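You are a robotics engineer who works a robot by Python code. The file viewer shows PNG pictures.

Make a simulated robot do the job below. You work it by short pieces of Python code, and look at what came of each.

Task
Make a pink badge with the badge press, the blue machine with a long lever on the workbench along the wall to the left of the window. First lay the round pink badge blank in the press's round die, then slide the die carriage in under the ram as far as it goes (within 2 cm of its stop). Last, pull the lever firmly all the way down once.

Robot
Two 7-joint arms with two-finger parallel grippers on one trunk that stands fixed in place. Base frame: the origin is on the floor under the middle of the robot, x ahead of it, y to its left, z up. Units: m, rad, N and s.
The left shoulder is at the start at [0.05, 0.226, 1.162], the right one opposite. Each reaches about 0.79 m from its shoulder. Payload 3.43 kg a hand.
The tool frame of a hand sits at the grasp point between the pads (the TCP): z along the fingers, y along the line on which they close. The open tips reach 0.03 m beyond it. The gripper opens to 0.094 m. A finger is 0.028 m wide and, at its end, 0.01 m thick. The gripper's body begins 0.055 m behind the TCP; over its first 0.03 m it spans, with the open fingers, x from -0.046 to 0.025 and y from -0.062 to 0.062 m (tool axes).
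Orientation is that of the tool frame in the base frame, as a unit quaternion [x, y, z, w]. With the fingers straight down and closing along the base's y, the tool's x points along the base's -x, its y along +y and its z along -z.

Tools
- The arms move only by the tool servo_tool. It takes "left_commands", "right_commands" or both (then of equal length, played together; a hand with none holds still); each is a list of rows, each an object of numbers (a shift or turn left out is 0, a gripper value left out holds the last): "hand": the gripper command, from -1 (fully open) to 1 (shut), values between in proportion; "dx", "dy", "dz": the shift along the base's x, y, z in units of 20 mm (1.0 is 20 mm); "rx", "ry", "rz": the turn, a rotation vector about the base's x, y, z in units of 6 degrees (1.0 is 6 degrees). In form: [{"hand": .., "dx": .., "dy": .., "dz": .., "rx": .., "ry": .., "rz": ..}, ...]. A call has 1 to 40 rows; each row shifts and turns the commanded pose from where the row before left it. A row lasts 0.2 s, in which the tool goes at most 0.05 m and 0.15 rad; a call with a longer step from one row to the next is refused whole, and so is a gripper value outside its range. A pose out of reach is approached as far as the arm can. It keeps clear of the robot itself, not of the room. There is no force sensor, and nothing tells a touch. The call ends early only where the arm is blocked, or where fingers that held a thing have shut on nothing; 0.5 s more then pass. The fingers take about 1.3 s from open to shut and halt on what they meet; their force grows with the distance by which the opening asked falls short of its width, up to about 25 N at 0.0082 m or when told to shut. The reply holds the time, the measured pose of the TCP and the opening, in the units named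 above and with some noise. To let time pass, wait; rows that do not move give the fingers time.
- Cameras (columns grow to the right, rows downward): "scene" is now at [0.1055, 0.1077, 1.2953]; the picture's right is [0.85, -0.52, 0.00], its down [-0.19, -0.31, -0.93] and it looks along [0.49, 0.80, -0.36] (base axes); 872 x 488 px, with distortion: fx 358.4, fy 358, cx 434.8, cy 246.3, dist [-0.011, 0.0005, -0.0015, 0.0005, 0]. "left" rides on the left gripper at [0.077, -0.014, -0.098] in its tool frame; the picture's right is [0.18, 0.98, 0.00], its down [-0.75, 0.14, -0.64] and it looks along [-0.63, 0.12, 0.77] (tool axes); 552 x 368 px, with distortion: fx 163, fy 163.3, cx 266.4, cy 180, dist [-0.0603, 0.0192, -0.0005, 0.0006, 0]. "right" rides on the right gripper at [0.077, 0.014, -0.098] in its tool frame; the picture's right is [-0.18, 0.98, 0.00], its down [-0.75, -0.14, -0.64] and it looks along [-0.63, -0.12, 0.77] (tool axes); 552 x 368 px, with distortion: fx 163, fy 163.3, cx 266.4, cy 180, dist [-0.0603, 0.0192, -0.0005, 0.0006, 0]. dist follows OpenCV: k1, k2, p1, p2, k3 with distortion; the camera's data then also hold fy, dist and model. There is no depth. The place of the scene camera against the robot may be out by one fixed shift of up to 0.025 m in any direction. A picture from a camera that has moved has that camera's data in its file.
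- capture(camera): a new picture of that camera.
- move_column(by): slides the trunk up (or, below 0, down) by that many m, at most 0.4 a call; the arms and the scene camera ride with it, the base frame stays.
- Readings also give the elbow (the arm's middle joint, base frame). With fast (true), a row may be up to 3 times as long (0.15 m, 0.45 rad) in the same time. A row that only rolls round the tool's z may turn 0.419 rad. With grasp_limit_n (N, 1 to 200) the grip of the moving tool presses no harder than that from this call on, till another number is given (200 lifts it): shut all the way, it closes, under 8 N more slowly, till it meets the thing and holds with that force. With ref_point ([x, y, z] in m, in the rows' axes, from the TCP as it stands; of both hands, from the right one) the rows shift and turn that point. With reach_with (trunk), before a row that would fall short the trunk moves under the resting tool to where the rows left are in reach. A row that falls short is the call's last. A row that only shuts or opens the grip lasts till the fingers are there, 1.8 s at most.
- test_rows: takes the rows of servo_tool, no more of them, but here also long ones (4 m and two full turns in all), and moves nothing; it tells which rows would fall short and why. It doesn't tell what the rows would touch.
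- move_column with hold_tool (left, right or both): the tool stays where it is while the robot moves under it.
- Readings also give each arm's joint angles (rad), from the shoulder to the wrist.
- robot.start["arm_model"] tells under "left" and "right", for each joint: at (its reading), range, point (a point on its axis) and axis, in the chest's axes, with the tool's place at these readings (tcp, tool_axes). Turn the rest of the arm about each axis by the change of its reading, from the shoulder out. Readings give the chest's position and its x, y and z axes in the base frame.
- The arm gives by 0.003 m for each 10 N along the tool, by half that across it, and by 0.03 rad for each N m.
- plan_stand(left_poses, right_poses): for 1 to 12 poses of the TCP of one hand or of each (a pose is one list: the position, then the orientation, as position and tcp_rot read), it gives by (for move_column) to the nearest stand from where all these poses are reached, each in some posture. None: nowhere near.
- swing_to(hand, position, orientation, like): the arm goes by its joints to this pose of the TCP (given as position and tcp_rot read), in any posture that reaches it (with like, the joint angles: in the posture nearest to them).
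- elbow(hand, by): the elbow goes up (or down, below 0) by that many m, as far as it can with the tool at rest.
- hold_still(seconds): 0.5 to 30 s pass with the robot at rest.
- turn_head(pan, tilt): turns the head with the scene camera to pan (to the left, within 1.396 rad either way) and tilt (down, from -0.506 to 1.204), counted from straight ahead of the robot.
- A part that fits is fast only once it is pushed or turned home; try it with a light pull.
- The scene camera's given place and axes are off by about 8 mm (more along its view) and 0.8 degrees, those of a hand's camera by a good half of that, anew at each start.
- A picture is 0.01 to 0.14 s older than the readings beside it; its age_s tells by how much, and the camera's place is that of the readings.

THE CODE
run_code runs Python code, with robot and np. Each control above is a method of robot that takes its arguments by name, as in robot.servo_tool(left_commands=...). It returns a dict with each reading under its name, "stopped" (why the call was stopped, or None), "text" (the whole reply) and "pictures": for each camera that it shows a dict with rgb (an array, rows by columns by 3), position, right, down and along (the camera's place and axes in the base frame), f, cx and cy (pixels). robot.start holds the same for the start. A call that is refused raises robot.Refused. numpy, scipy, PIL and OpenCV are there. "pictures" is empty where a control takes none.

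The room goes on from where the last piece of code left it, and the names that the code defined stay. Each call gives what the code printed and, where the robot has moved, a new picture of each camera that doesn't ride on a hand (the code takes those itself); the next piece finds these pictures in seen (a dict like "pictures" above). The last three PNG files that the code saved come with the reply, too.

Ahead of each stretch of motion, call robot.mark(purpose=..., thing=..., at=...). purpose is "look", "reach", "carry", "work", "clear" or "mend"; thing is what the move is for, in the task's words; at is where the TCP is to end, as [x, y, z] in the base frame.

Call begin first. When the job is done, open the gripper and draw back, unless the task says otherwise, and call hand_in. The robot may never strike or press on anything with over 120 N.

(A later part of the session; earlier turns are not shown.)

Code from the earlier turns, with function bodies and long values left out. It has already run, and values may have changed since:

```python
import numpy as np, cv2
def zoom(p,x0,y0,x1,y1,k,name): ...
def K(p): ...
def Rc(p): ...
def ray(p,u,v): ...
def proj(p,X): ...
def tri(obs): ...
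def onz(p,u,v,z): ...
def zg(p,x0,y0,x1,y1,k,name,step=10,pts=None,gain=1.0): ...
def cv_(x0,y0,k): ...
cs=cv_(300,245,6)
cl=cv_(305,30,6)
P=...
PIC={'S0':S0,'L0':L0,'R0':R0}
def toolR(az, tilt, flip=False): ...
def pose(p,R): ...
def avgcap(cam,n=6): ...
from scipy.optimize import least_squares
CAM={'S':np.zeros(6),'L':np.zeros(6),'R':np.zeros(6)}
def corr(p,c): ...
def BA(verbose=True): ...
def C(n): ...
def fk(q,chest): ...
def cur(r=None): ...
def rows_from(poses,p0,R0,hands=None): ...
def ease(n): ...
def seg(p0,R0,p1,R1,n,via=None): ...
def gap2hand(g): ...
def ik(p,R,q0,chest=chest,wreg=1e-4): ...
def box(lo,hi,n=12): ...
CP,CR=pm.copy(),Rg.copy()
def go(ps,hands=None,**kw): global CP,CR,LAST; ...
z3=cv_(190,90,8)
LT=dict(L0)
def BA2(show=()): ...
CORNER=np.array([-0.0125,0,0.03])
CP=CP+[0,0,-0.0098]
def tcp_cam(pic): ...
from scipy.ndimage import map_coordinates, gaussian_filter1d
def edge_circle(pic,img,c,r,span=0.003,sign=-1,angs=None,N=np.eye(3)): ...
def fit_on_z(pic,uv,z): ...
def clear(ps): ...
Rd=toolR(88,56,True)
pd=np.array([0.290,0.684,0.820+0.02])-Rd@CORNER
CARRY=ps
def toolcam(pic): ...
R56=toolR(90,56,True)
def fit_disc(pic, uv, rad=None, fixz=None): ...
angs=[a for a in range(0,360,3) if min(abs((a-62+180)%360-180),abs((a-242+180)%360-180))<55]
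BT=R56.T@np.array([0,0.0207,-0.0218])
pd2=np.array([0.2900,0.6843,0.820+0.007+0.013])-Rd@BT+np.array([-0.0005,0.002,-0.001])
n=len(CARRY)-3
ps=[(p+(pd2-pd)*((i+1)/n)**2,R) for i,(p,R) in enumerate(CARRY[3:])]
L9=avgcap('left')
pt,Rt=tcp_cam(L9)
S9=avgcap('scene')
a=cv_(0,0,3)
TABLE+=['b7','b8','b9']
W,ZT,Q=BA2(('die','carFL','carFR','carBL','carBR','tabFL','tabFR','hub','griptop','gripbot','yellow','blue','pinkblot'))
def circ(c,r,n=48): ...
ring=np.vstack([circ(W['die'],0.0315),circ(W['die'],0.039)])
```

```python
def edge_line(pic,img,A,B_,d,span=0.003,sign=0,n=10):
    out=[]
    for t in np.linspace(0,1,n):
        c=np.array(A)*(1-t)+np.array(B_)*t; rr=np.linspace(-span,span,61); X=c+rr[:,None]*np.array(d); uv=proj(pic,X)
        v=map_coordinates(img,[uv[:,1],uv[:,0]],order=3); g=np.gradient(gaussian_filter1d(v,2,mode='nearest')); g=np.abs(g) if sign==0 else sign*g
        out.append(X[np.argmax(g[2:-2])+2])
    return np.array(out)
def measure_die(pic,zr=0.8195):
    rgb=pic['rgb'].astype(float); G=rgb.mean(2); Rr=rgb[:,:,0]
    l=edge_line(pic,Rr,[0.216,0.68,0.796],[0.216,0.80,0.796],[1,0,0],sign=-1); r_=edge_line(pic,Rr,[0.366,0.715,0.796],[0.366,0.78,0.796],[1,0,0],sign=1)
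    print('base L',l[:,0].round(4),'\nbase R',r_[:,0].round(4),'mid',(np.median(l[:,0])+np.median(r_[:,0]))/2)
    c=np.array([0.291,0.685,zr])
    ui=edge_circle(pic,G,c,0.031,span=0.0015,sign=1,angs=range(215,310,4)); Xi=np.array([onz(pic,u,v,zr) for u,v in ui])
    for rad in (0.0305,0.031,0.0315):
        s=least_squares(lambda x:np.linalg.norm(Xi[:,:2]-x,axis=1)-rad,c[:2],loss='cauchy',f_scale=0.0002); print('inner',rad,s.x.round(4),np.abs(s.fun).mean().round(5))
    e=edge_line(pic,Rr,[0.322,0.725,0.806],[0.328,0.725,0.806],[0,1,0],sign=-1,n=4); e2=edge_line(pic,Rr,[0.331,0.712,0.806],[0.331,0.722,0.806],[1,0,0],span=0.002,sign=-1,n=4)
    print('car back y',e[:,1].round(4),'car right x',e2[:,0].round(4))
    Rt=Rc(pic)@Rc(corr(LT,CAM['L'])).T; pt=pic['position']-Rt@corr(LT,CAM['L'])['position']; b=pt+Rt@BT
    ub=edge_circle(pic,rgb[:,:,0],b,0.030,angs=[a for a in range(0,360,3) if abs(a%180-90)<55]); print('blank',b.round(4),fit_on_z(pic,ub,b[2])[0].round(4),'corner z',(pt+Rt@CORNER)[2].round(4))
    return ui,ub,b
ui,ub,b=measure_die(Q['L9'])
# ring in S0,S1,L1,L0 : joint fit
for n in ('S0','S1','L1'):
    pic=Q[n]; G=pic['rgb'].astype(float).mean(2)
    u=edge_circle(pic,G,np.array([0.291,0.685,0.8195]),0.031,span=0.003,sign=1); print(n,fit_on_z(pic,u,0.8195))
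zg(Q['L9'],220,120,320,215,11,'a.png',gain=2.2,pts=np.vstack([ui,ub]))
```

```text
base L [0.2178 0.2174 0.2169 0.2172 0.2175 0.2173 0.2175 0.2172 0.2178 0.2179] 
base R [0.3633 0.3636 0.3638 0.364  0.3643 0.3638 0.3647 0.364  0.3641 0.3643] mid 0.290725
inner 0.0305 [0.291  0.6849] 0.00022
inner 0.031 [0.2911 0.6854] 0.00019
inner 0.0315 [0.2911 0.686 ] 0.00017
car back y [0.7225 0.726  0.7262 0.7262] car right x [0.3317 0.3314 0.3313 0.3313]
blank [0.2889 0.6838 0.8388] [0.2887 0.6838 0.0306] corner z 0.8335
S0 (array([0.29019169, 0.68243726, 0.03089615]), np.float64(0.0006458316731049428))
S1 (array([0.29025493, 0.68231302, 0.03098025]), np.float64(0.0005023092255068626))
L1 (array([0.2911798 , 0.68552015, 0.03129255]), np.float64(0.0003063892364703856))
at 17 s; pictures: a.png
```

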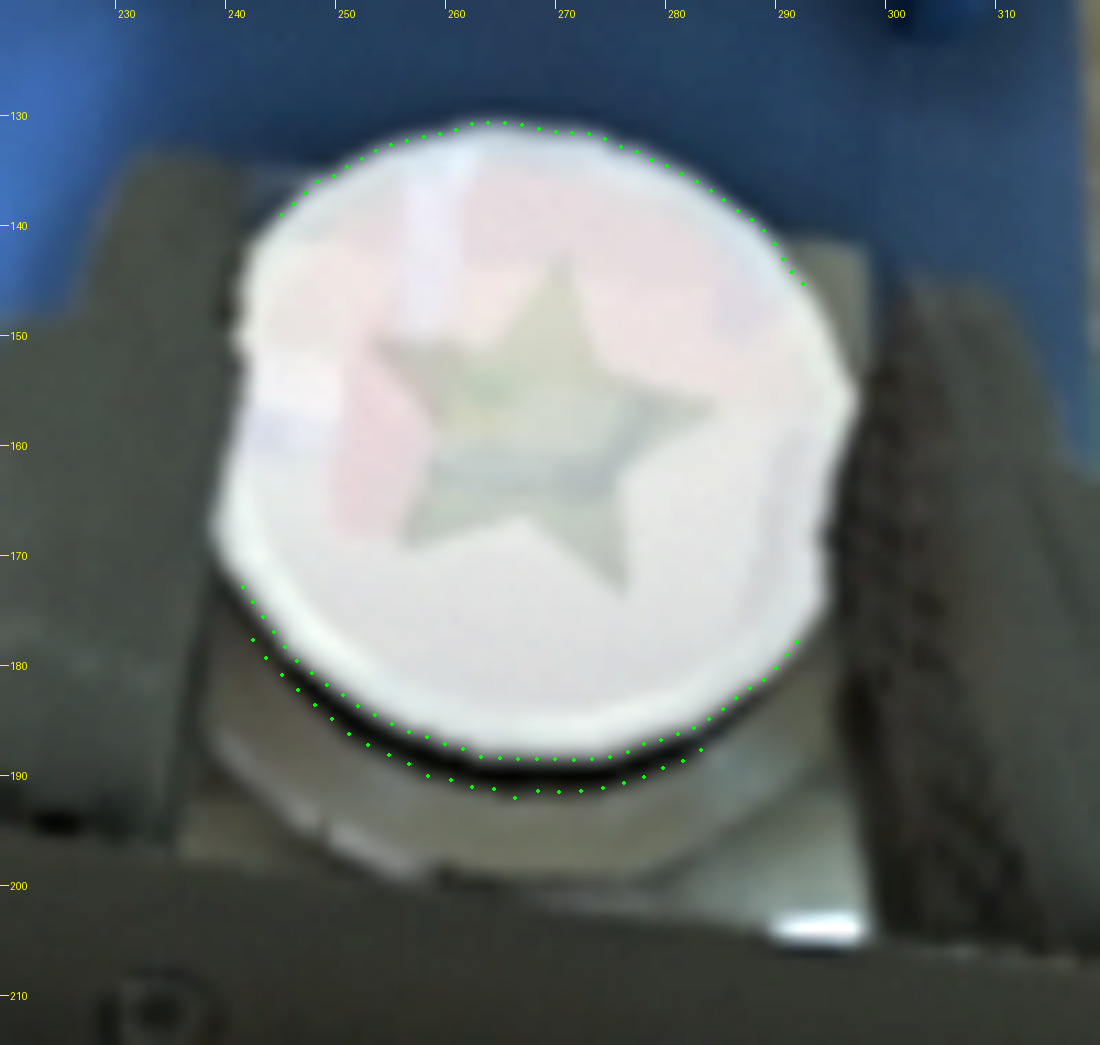

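```python
r=go(seg(CP,CR,CP+np.array([0.0022,0.0018,-0.0118]),CR,3))
def register(name,ref='L9',keys=('yellow','blue','redblot','greensmall','red2','b3','b4','b5','b7','b8','b9','pinkblot')):
    # refine this picture's position by matching bench marks with a registered picture
    pic=C(name); rf=Q[ref]; obs=[]
    for k in keys:
        g=np.linspace(-0.012,0.012,49); X=np.array([W[k]+[x,y,0] for y in g for x in g])
        ims=[]
        for q in (rf,pic):
            uv=proj(q,X); rgb=q['rgb'].astype(float)+1; ch=np.log(rgb[:,:,0]/rgb[:,:,1]); ims.append(map_coordinates(ch,[uv[:,1],uv[:,0]],order=3).reshape(49,49).astype(np.float32))
        m=cv2.matchTemplate(ims[1],ims[0][8:-8,8:-8],cv2.TM_CCOEFF_NORMED); m2=cv2.resize(m,None,fx=5,fy=5,interpolation=cv2.INTER_CUBIC); j,i=np.unravel_index(m2.argmax(),m2.shape)
        d=(np.array([(i+.5)/5-.5,(j+.5)/5-.5])-8)*0.0005
        if m2.max()>0.9 and np.abs(d).max()<0.0037: obs.append((W[k],proj(pic,W[k]+[*d,0])[0]-(proj(rf,W[k])[0]-proj(rf,W[k])[0])))
    X=np.array([o[0] for o in obs]);U=np.array([o[1] for o in obs])
    s=least_squares(lambda x:np.concatenate([((proj(corr(pic,x),X)-U)/0.2).ravel(),x[:3]/0.001,x[3:]/0.002]),np.zeros(6),x_scale=0.001,loss='soft_l1')
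    Q[name]=corr(pic,s.x); print('registered',len(obs),s.x.round(4),np.abs(s.fun[:-6]).mean().round(2))
    return Q[name]
PIC['L10']=avgcap('left'); q=register('L10')
ui,ub,b=measure_die(q)
zg(q,220,120,320,215,11,'a.png',gain=2.0,pts=proj(q,np.vstack([circ(np.array([0.291,0.6856,0.8195]),0.039)])))
PIC['S10']=avgcap('scene'); zg(PIC['S10'],330,245,400,300,15,'b.png',gain=2.2)
```

```text
stopped None | t 17.7 | pos [0.2913 0.664  0.8493] err [ 0.0003 -0.0034  0.0003] rot err [ 0.0049 -0.001  -0.0024] gap 0.0533
  q [-0.086, 2.297, -0.665, 1.955, 0.972, -1.035, -0.883] elbow [0.0817, 0.4618, 1.1611] chest [-0.0008, 0.0006, 0.972]
registered 10 [-0.0001  0.0002 -0.0005  0.0003 -0.0003 -0.0013] 0.36
base L [0.2173 0.2172 0.2171 0.2171 0.2176 0.2176 0.2174 0.2177 0.2176 0.218 ] 
base R [0.3633 0.3636 0.3638 0.3641 0.3644 0.3639 0.3639 0.3641 0.3642 0.3644] mid 0.29075
inner 0.0305 [0.2913 0.685 ] 0.00016
inner 0.031 [0.2915 0.6856] 0.00014
inner 0.0315 [0.2916 0.6861] 0.00013
car back y [0.7253 0.7248 0.7249 0.7252] car right x [0.3322 0.3326 0.3325 0.3319]
blank [0.2916 0.6863 0.8279] [0.2915 0.6863 0.0306] corner z 0.8225
at 18 s; pictures: scene, a.png, b.png
```

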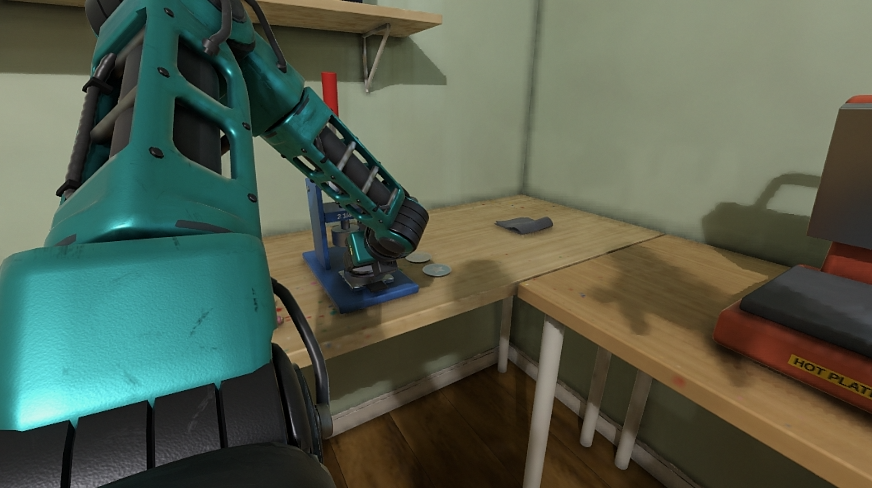

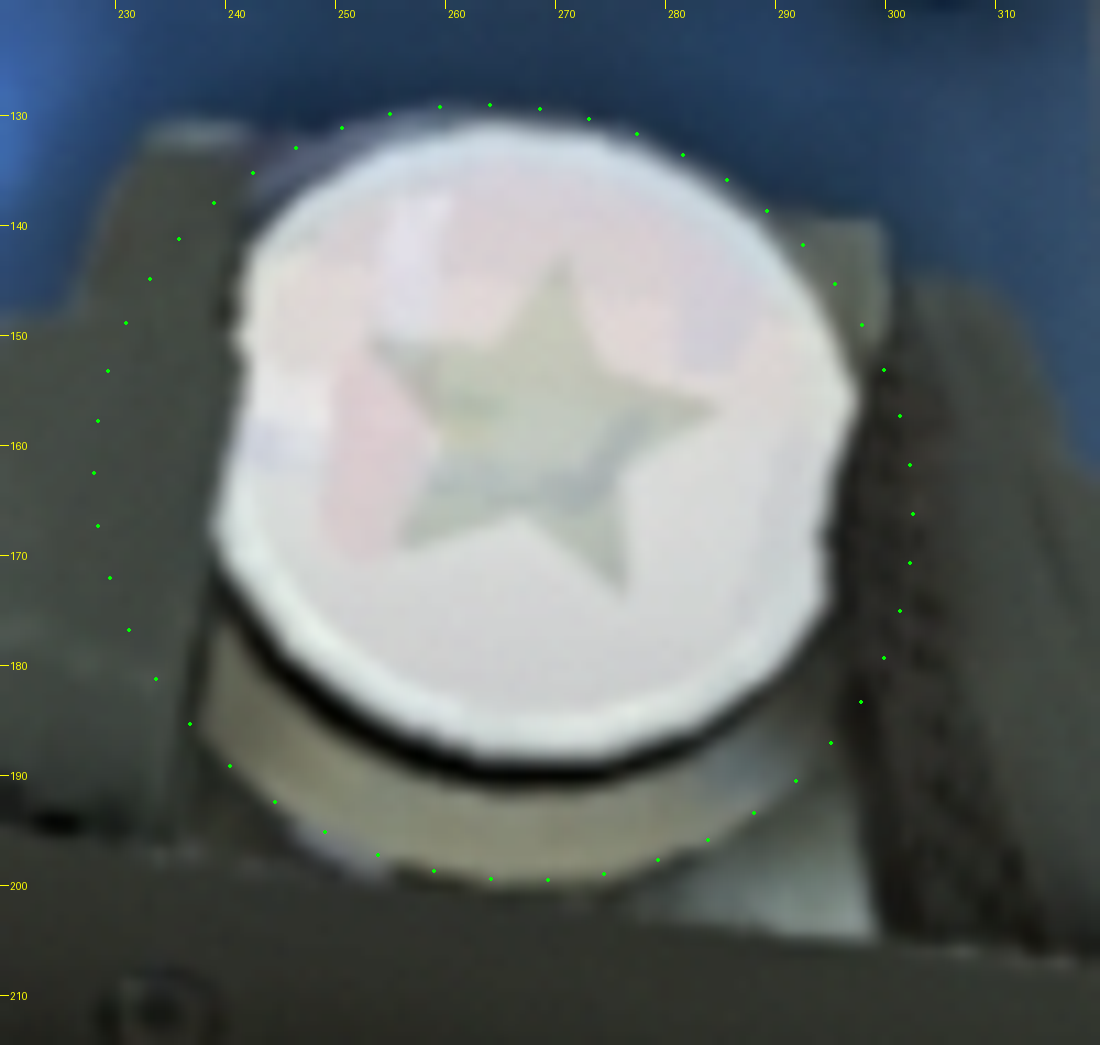

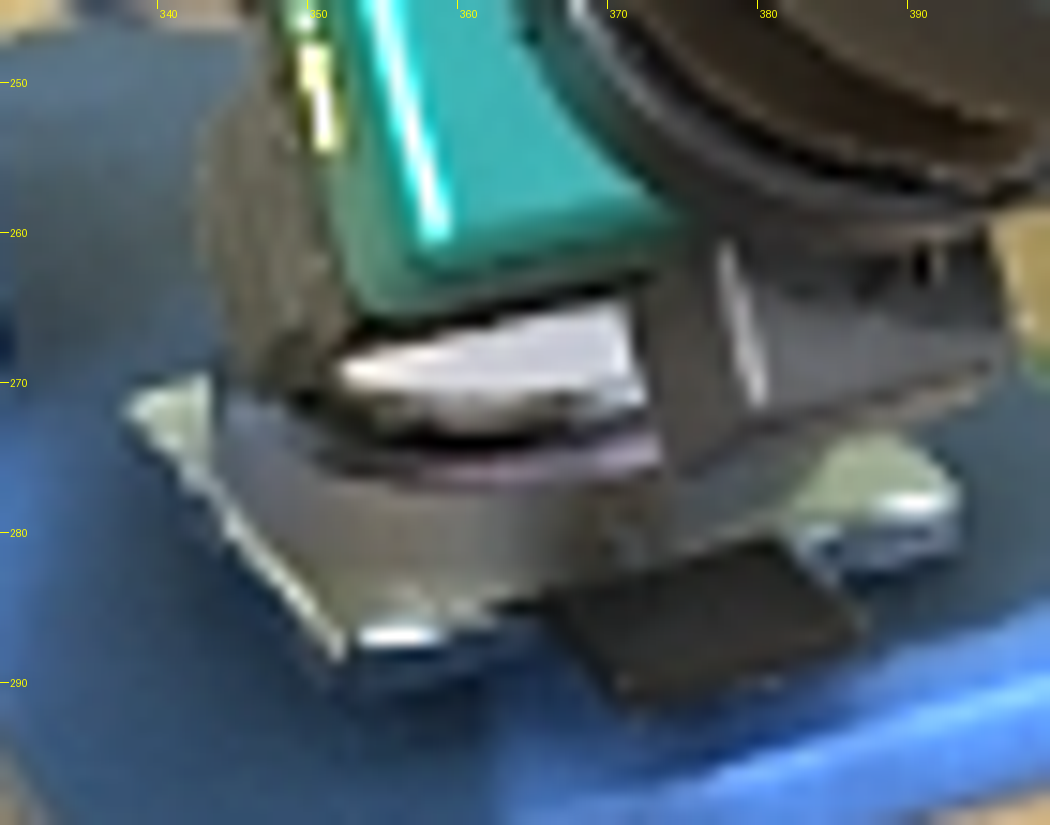

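```python
r=go(seg(CP,CR,CP+np.array([-0.0005,-0.0008,-0.0026]),CR,1))
PIC['L11']=avgcap('left'); q=register('L11')
ui,ub,b=measure_die(q)
zg(q,220,120,320,215,11,'a.png',gain=2.0,pts=proj(q,np.vstack([circ(np.array([0.291,0.6854,0.8195]),0.039)])))
PIC['S11']=avgcap('scene'); zg(PIC['S11'],330,245,400,300,15,'b.png',gain=2.2)
```

```text
stopped None | t 18.3 | pos [0.2915 0.6645 0.8459] err [ 0.001  -0.0021 -0.0005] rot err [ 0.0049 -0.001  -0.0024] gap 0.0533
  q [-0.091, 2.29, -0.663, 1.957, 0.965, -1.038, -0.874] elbow [0.0807, 0.4605, 1.1615] chest [-0.0008, 0.0005, 0.972]
registered 10 [-0.0002 -0.0002  0.0009  0.0002 -0.0007 -0.0008] 0.25
base L [0.2182 0.2171 0.2172 0.2173 0.2176 0.2178 0.2176 0.2178 0.2178 0.2179] 
base R [0.3638 0.3637 0.3638 0.3636 0.3639 0.3641 0.3647 0.3639 0.3642 0.3641] mid 0.2908
inner 0.0305 [0.2914 0.6846] 0.00017
inner 0.031 [0.2915 0.6851] 0.00014
inner 0.0315 [0.2916 0.6856] 0.00011
car back y [0.7247 0.7249 0.7253 0.7256] car right x [0.331  0.3315 0.3323 0.3321]
blank [0.2912 0.6855 0.8248] [0.291  0.6856 0.0305] corner z 0.8194
at 18 s; pictures: scene, a.png, b.png
```

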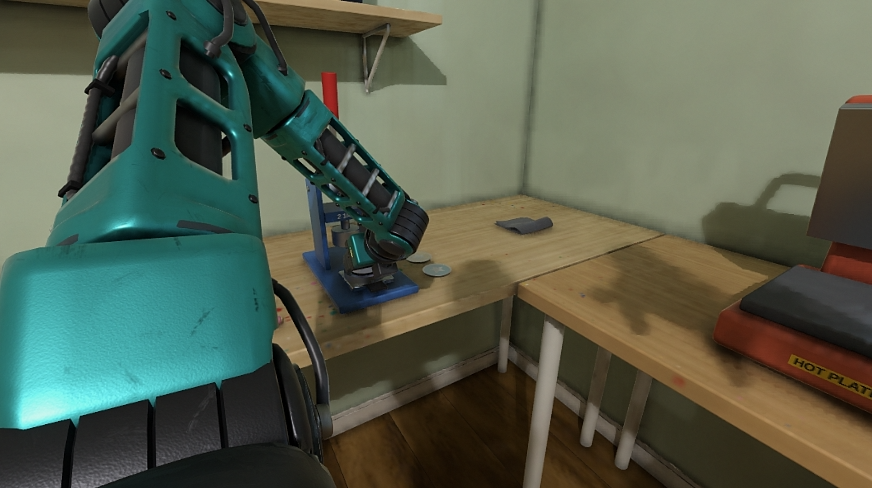

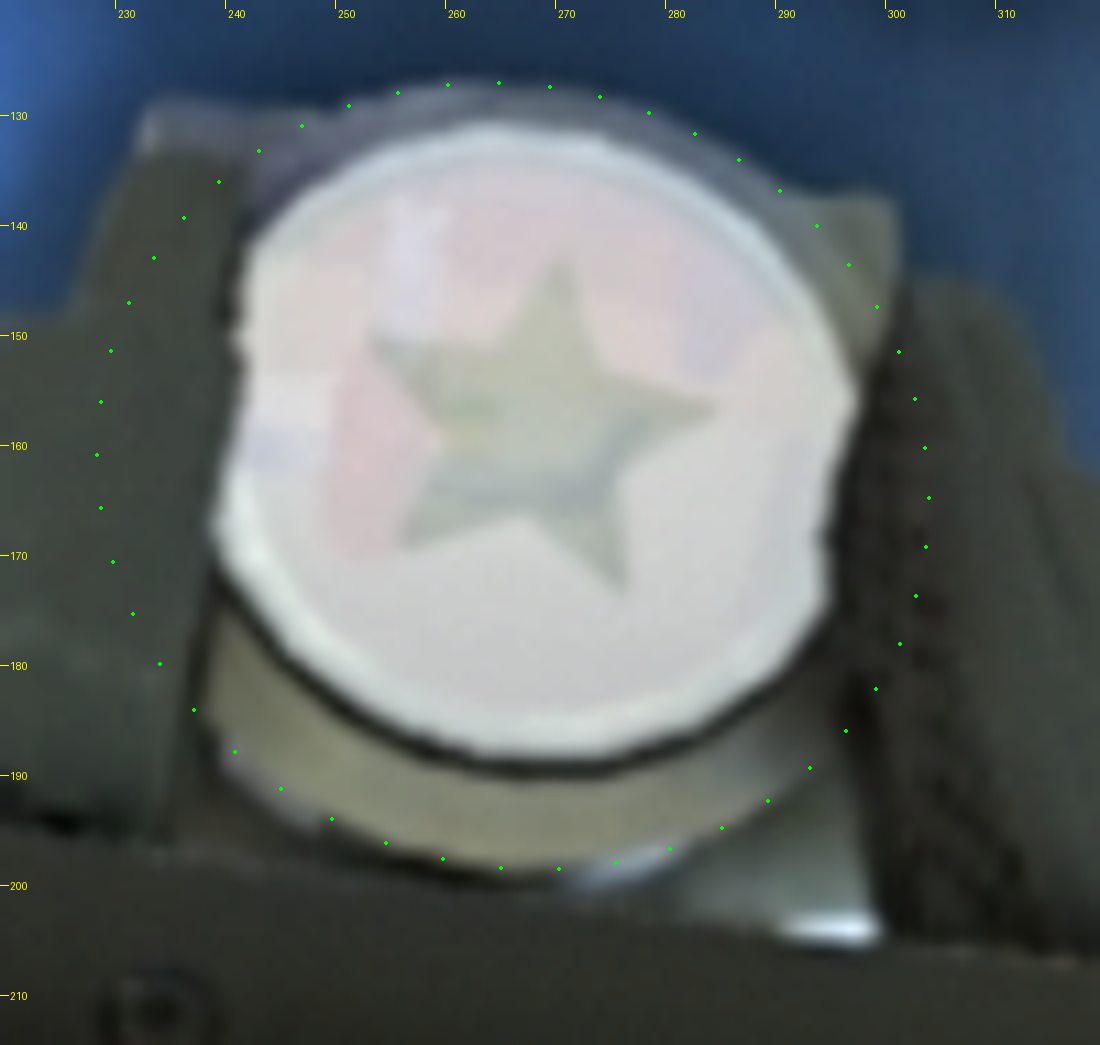

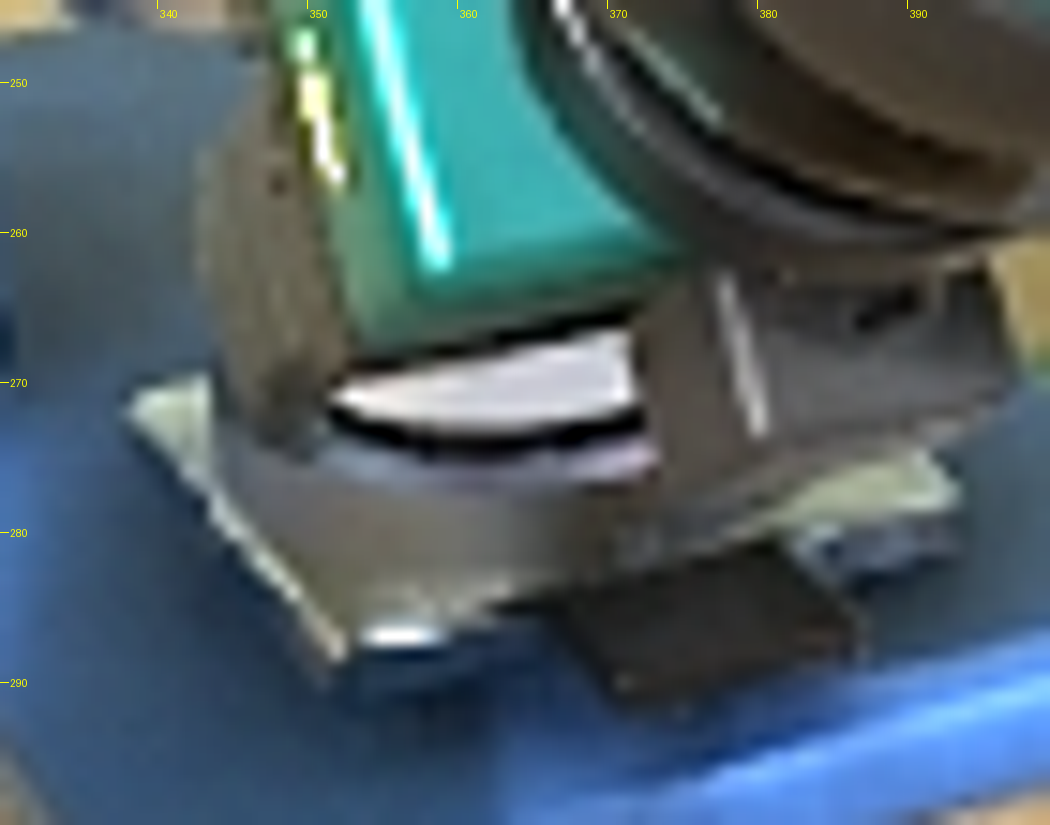

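```python
robot.mark(purpose='clear',thing='pink badge blank',at=[float(v) for v in CP])
r=go([(CP,CR)],[gap2hand(0.068)])
PIC['L12']=avgcap('left'); q=register('L12')
zg(q,220,120,320,215,11,'a.png',gain=2.0)
PIC['S12']=avgcap('scene'); zg(PIC['S12'],330,245,400,300,15,'b.png',gain=2.2)
```

```text
stopped None | t 19.1 | pos [0.2913 0.6639 0.8466] err [ 0.0008 -0.0027  0.0002] rot err [ 0.0062  0.0002 -0.0018] gap 0.0684
  q [-0.091, 2.292, -0.663, 1.957, 0.965, -1.038, -0.874] elbow [0.0807, 0.4605, 1.1615] chest [-0.0008, 0.0003, 0.972]
registered 10 [ 0.0015  0.0012  0.      0.0004 -0.0012 -0.0014] 0.3
at 19 s; pictures: scene, a.png, b.png
```

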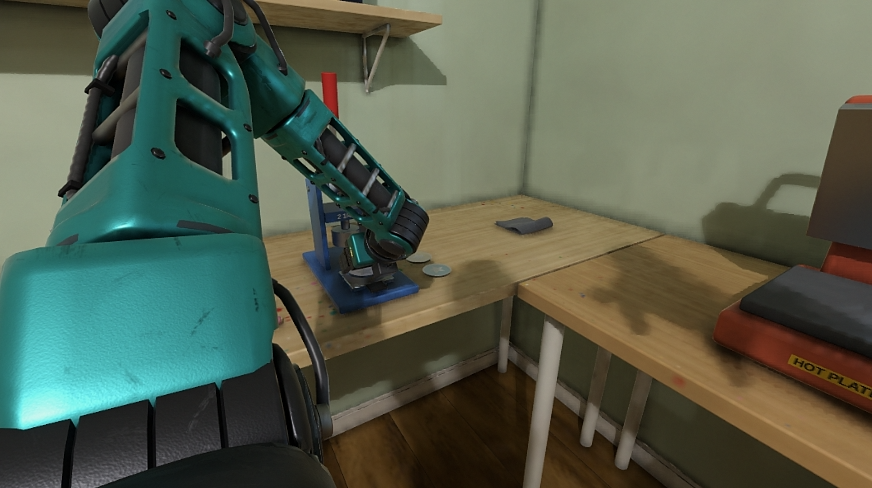

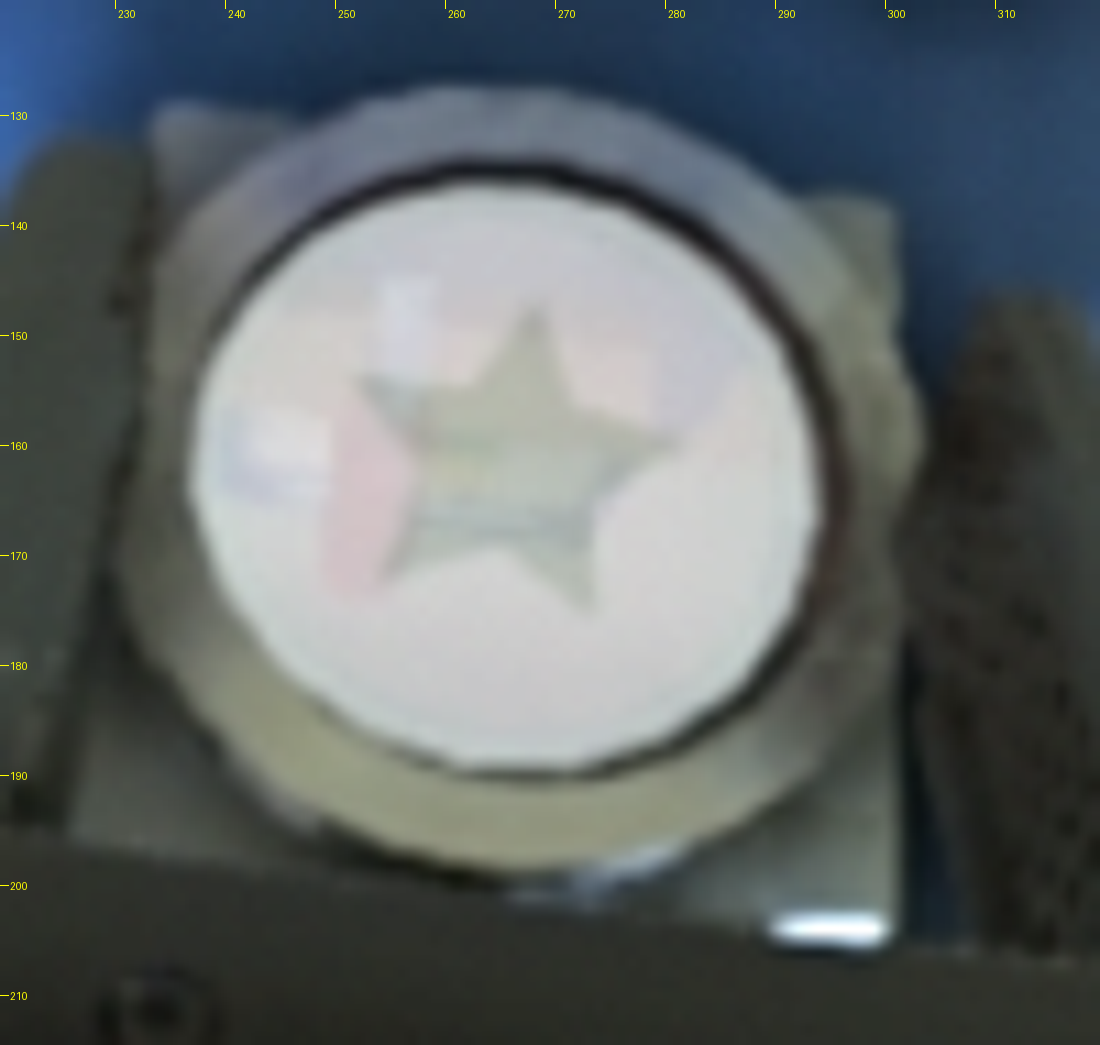

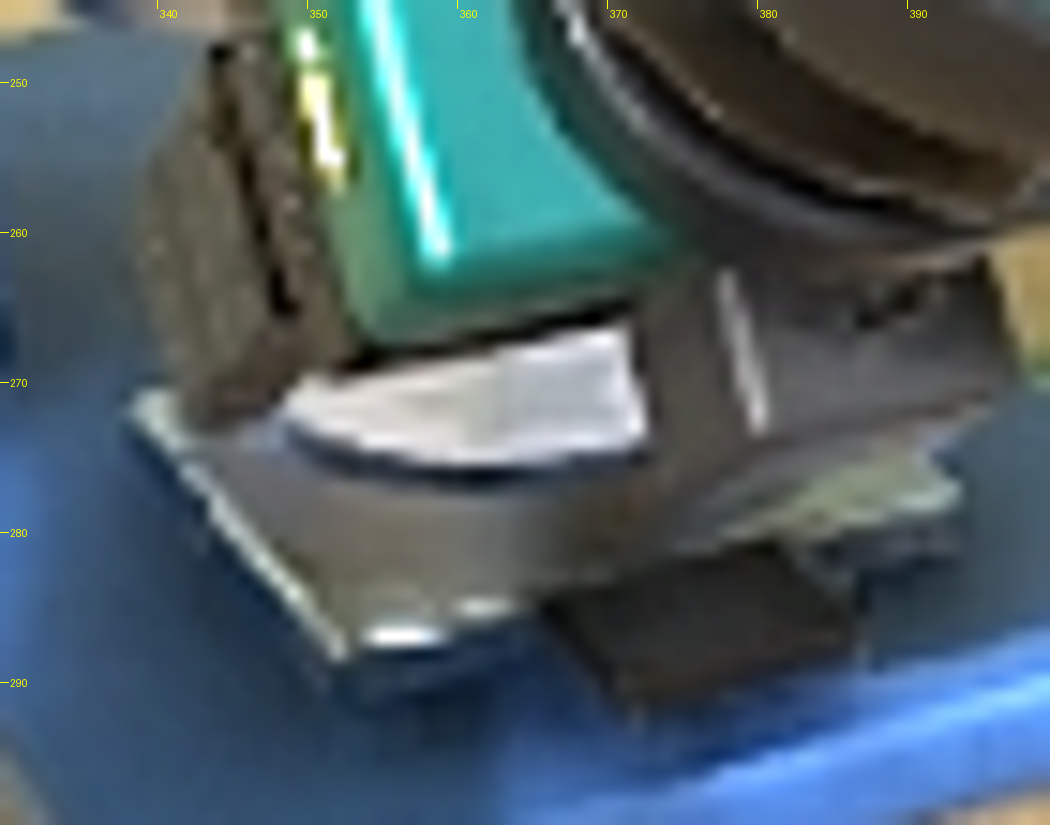

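```python
print('ram',tri([(Q['S1'],*cv_(295,170,7)(358,443)),(Q['L9'],*cv_(0,0,3)(845,167)),(Q['S0'],*cs(322,384))]))
q=Q['L12']; ub=edge_circle(q,q['rgb'][:,:,0].astype(float),np.array([0.291,0.6854,0.816]),0.030); print(fit_on_z(q,ub,0.816),fit_disc(PIC['L12'],ub,0.0303))
def tcp_reg(pic):
    lt=corr(LT,CAM['L']); Rt=Rc(pic)@Rc(lt).T; return pic['position']-Rt@lt['position'],Rt
pt,Rt=tcp_reg(q); OFF=(pt+Rt@CORNER)-(CP+CR@CORNER); print('offset',OFF)
R90=toolR(90,56,True); tg=np.array([0.2908,0.629,0.7995])-OFF-R90@CORNER
ps=seg(CP,CR,tg,R90,7,via=[CP+[0,-0.003,0.016],tg+[0,-0.005,0.042]])
print(np.array([p+R@CORNER+OFF for p,R in ps]).round(4))
robot.mark(purpose='reach',thing='die carriage',at=[float(v) for v in tg+OFF])
r=go(ps,[None,None]+[gap2hand(0.046)]*5)
PIC['L13']=avgcap('left'); q=register('L13'); pt,Rt=tcp_reg(q); print('corner',pt+Rt@CORNER)
zg(q,200,70,340,215,7,'a.png',gain=2.0,pts=proj(q,np.array([pt+Rt@(CORNER+[0,y,0]) for y in (-.023,0,.023)]+[W['tabFL'],W['tabFR']])))
PIC['S13']=avgcap('scene'); zg(PIC['S13'],320,245,420,320,11,'b.png',gain=2.2)
```

```text
ram (array([0.29066086, 0.78280971, 0.87105052]), [array([0. , 0.1]), array([-0.3, -0.1]), array([ 0.1, -0.1])])
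(array([0.29031411, 0.6858282 , 0.02974151]), np.float64(0.00013957419951927605)) (array([-0.0005,  0.0222, -0.034 , -0.0198,  0.0133]), np.float64(0.00011978794342877401))
offset [-0.00018797 -0.00187432  0.00091922]
[[0.2909 0.6807 0.824 ]
 [0.2908 0.6736 0.829 ]
 [0.2908 0.6605 0.8319]
 [0.2909 0.6453 0.8297]
 [0.2909 0.6337 0.8213]
 [0.2908 0.629  0.8093]
 [0.2908 0.629  0.7995]]
stopped None | t 20.9 | pos [0.2902 0.6121 0.8261] err [-0.0008 -0.0009  0.0004] rot err [ 0.0049 -0.0006 -0.0019] gap 0.0464
  q [-0.126, 2.227, -0.546, 2.094, 0.944, -1.25, -0.756] elbow [0.0879, 0.4716, 1.1428] chest [-0.0008, 0.0005, 0.972]
registered 10 [ 0.0007 -0.0007  0.0007 -0.0009  0.0008  0.0012] 0.4
corner [0.28961417 0.63001031 0.79911809]
at 21 s; pictures: scene, a.png, b.png
```

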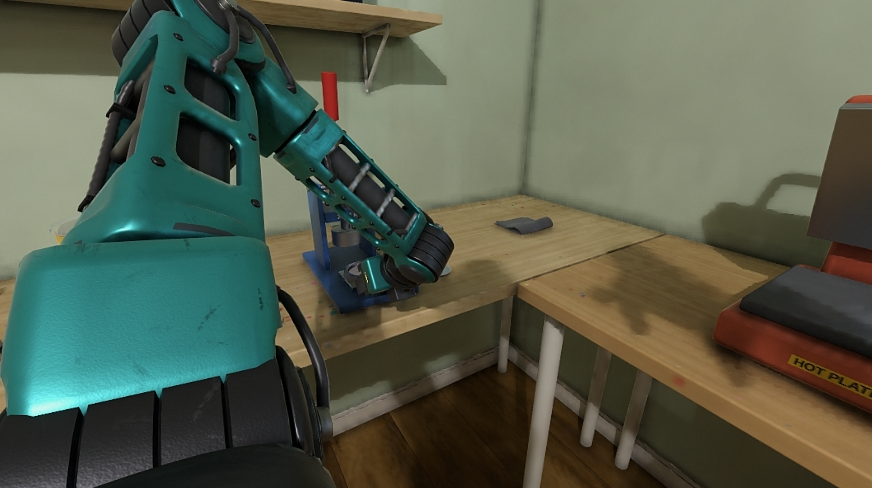

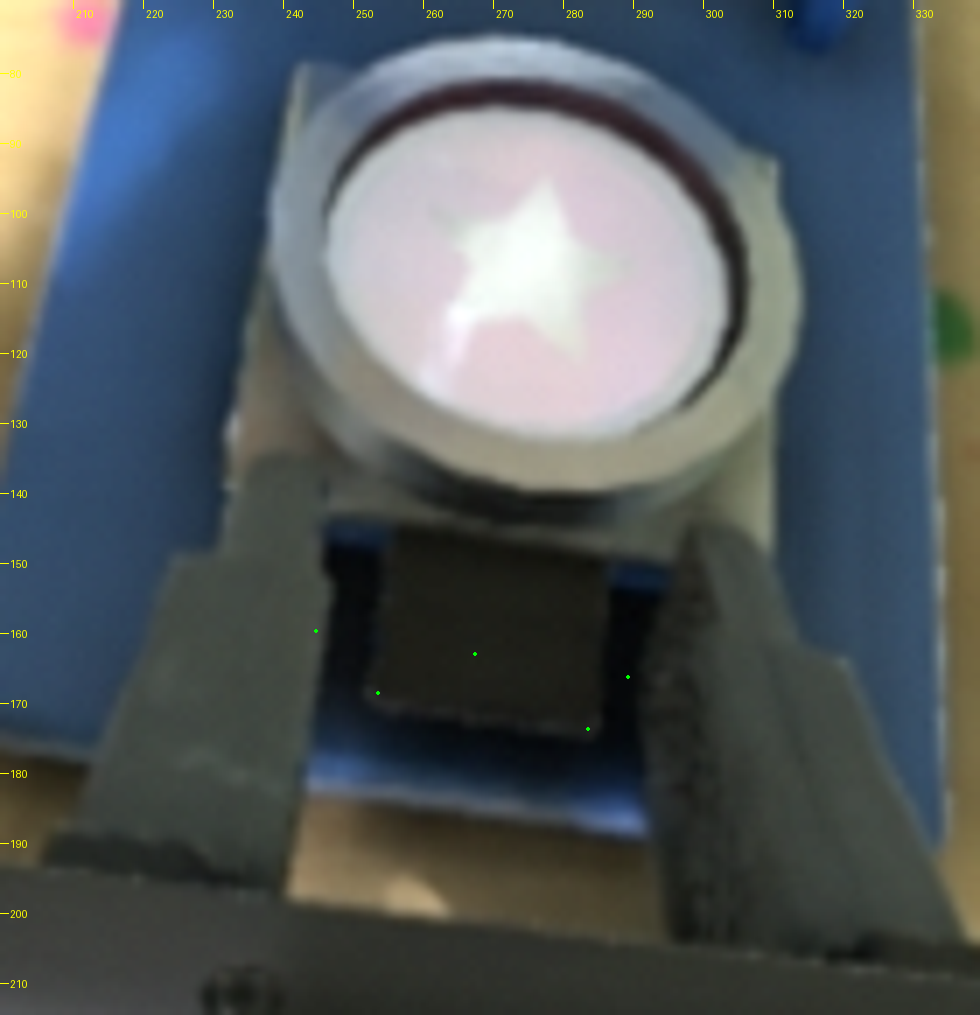

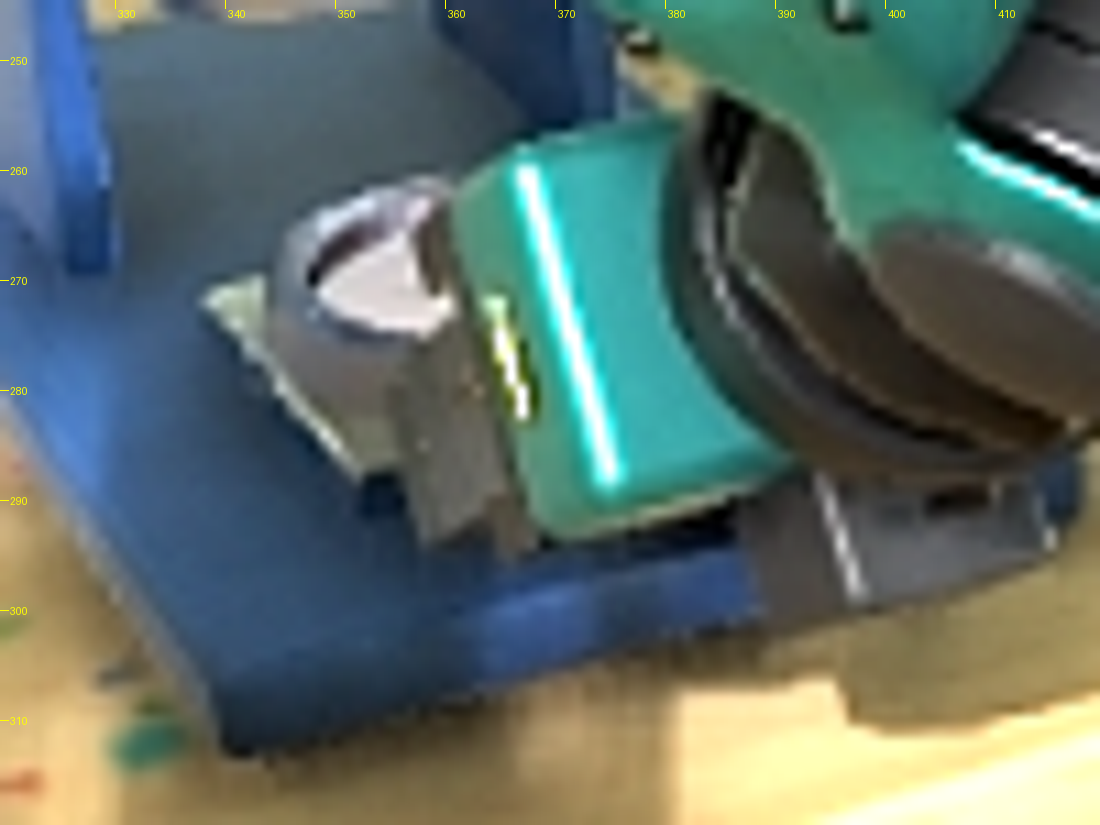

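```python
def ring_pos(q,y):
    G=q['rgb'][:,:,0].astype(float)
    u=edge_circle(q,G,np.array([0.291,y,0.8195]),0.031,span=0.003,sign=1,angs=list(range(-20,150,5))); return fit_on_z(q,u,0.8195)[0].round(4),u
print('ring before',ring_pos(Q['L13'],0.6854)[0])
robot.mark(purpose='work',thing='die carriage',at=[float(v) for v in CP+OFF+[0.001,0.101,0]])
r=go([(CP+[0.0012,0,0],CR),(CP+[0.0012,0,0],CR)],[1.0,1.0])
if 0.022<r['left_finger_gap']<0.036:
    r=go(seg(CP,CR,CP+[0,0.101,0],CR,10))
PIC['L14']=avgcap('left'); q=register('L14'); pt,Rt=tcp_reg(q); print('corner',pt+Rt@CORNER)
rp,u=ring_pos(q,(pt+Rt@CORNER)[1]+0.0554); print('ring',rp)
zg(q,180,0,370,215,5,'a.png',gain=2.0,pts=u)
PIC['S14']=avgcap('scene'); zg(PIC['S14'],290,170,430,320,7,'b.png',gain=2.0)
```

```text
ring before [0.2913 0.6855 0.0311]
stopped None | t 21.8 | pos [0.2918 0.611  0.8256] err [-0.0004 -0.002  -0.0001] rot err [ 0.0049 -0.0006 -0.0019] gap 0.032
  q [-0.131, 2.225, -0.538, 2.093, 0.948, -1.253, -0.756] elbow [0.0908, 0.4733, 1.1434] chest [-0.0008, 0.0005, 0.972]
stopped None | t 24.2 | pos [0.2925 0.7119 0.825 ] err [ 0.0003 -0.0021 -0.0007] rot err [ 0.0037 -0.0018 -0.0026] gap 0.032
  q [-0.11, 2.161, -0.672, 1.772, 0.939, -1.005, -0.962] elbow [0.0855, 0.4865, 1.1287] chest [-0.0008, 0.0001, 0.972]
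registered 7 [ 0.0005 -0.0001  0.0003  0.0004  0.0004  0.0002] 0.71
corner [0.29153172 0.72952996 0.79935913]
ring [0.2877 0.7806 0.0338]
at 24 s; pictures: scene, a.png, b.png
```

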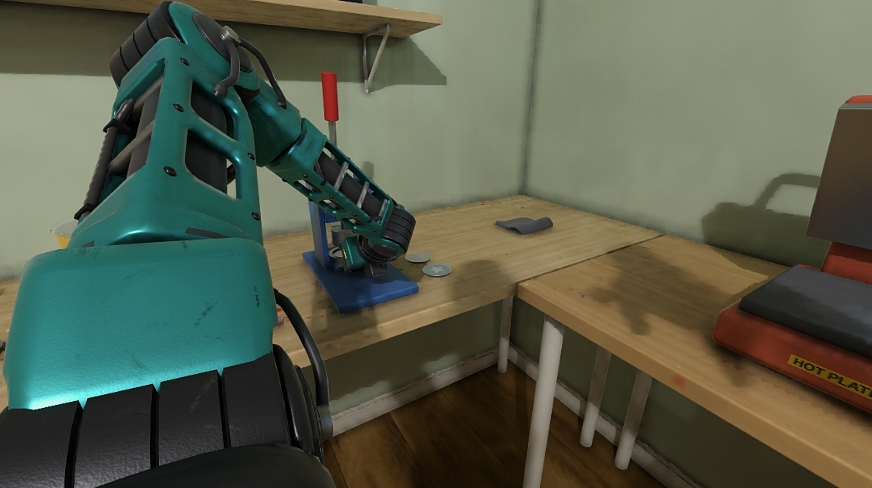

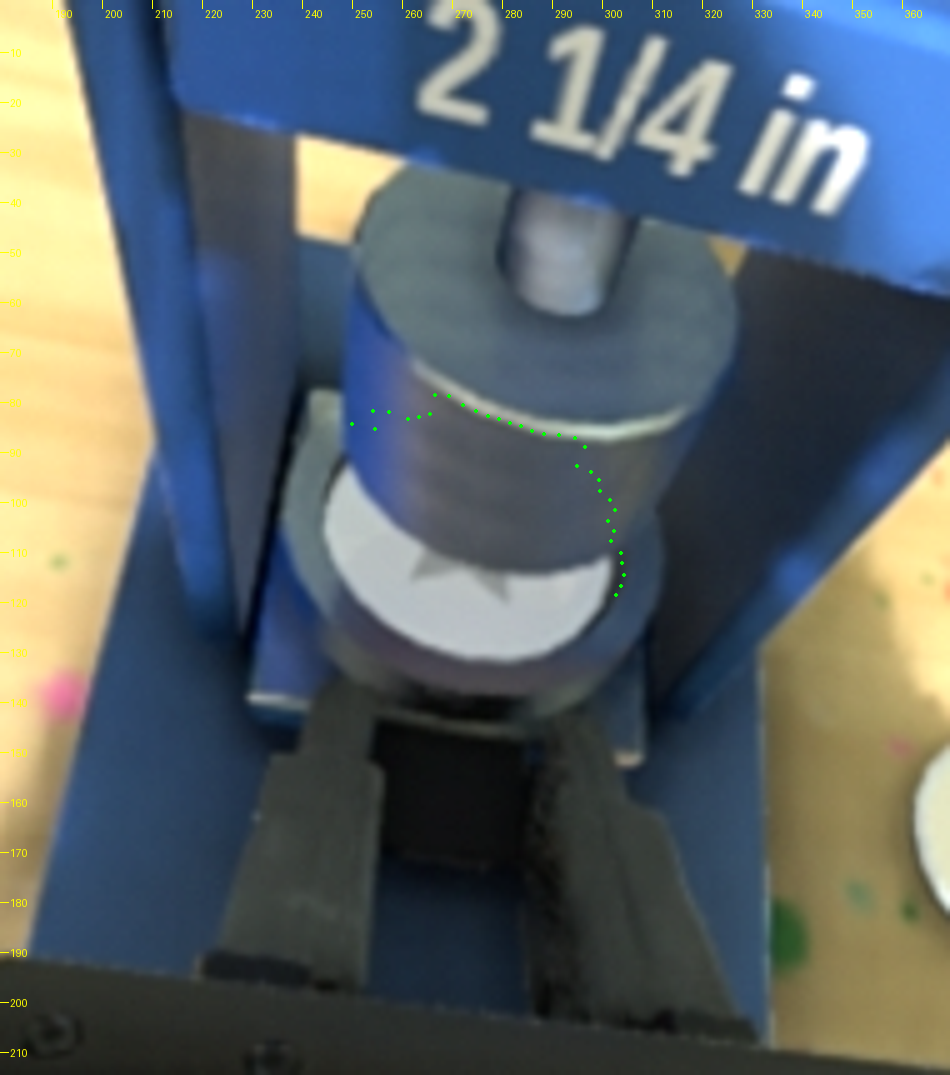

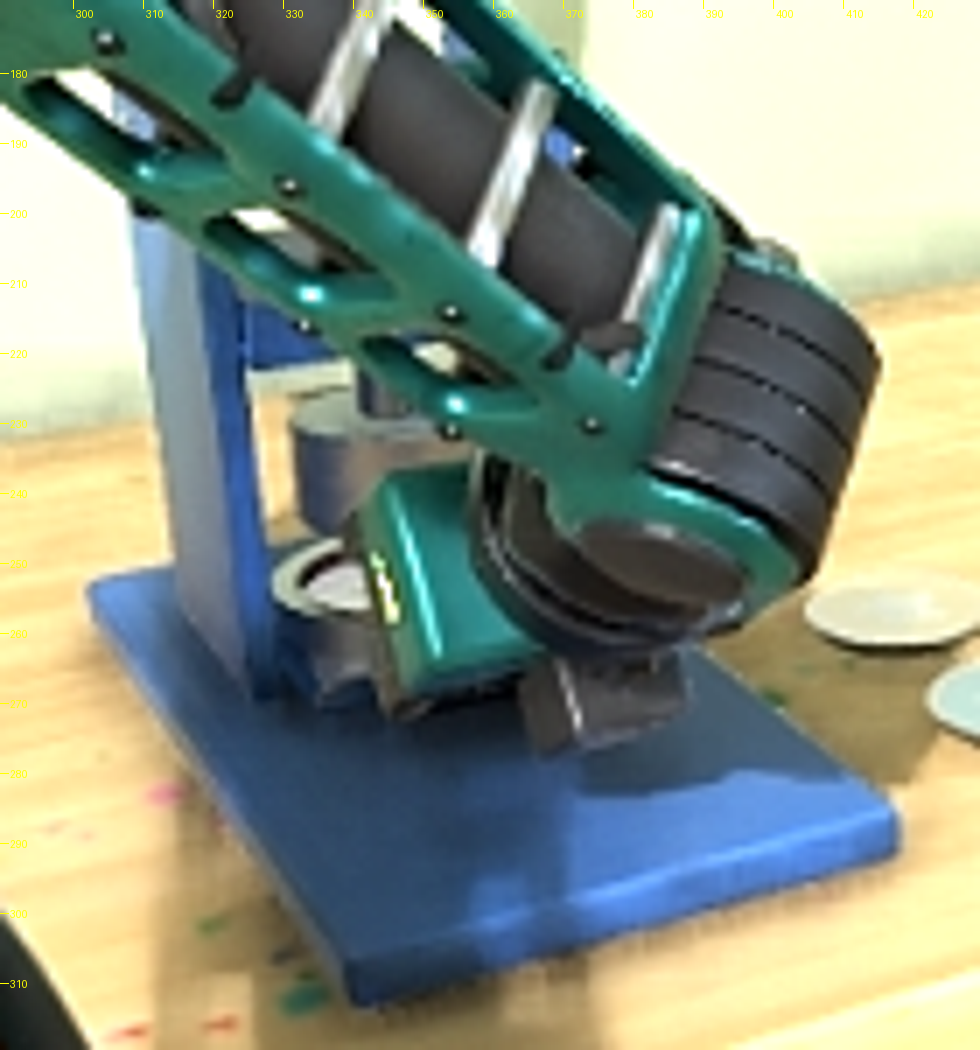

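```python
def ring_pos(q,y):
    G=q['rgb'][:,:,0].astype(float)
    u=edge_circle(q,G,np.array([0.291,y,0.8195]),0.031,span=0.004,sign=-1,angs=list(range(190,300,4)))
    X=np.array([onz(q,a,b,0.8195) for a,b in u])[:,:2]
    s=least_squares(lambda x:np.linalg.norm(X-x,axis=1)-0.0311,[0.291,y],loss='cauchy',f_scale=0.0003); return s.x.round(4),u
print('before',ring_pos(Q['L13'],0.6854)[0],'now',ring_pos(Q['L14'],0.785)[0])
q=Q['L14']; u=edge_circle(q,q['rgb'][:,:,1].astype(float),np.array([0.291,0.785,0.871]),0.030,span=0.003,sign=-1,angs=list(range(150,400,6))); print('ram',fit_on_z(q,u,0.871))
r=go(seg(CP,CR,CP+[0,0.003,0],CR,1))
PIC['L15']=avgcap('left'); q=register('L15',ref='L14'); pt,Rt=tcp_reg(q); print('corner',pt+Rt@CORNER)
rp,u2=ring_pos(q,0.787); print('ring',rp)
u=edge_circle(q,q['rgb'][:,:,1].astype(float),np.array([0.291,0.785,0.871]),0.030,span=0.003,sign=-1,angs=list(range(150,400,6))); print('ram',fit_on_z(q,u,0.871))
zg(q,180,0,370,215,5,'a.png',gain=2.0,pts=np.vstack([u,u2]))
```

```text
before [0.2911 0.6853] now [0.2914 0.7853]
ram (array([0.29073052, 0.78470693, 0.02902506]), np.float64(0.000478028122434011))
stopped None | t 24.7 | pos [0.2925 0.712  0.825 ] err [ 0.0003 -0.005  -0.0007] rot err [-0.0014 -0.0006 -0.0019] gap 0.032
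  q [-0.11, 2.159, -0.672, 1.768, 0.946, -1.002, -0.969] elbow [0.0855, 0.4865, 1.1287] chest [0.0, -0.0011, 0.9733]
registered 9 [ 0.0004 -0.0002 -0.      0.0002 -0.      0.0014] 0.32
corner [0.29159668 0.72948259 0.79935266]
ring [0.2915 0.7852]
ram (array([0.29190277, 0.78340784, 0.02786102]), np.float64(0.000332285240767052))
at 25 s; pictures: scene, a.png
```

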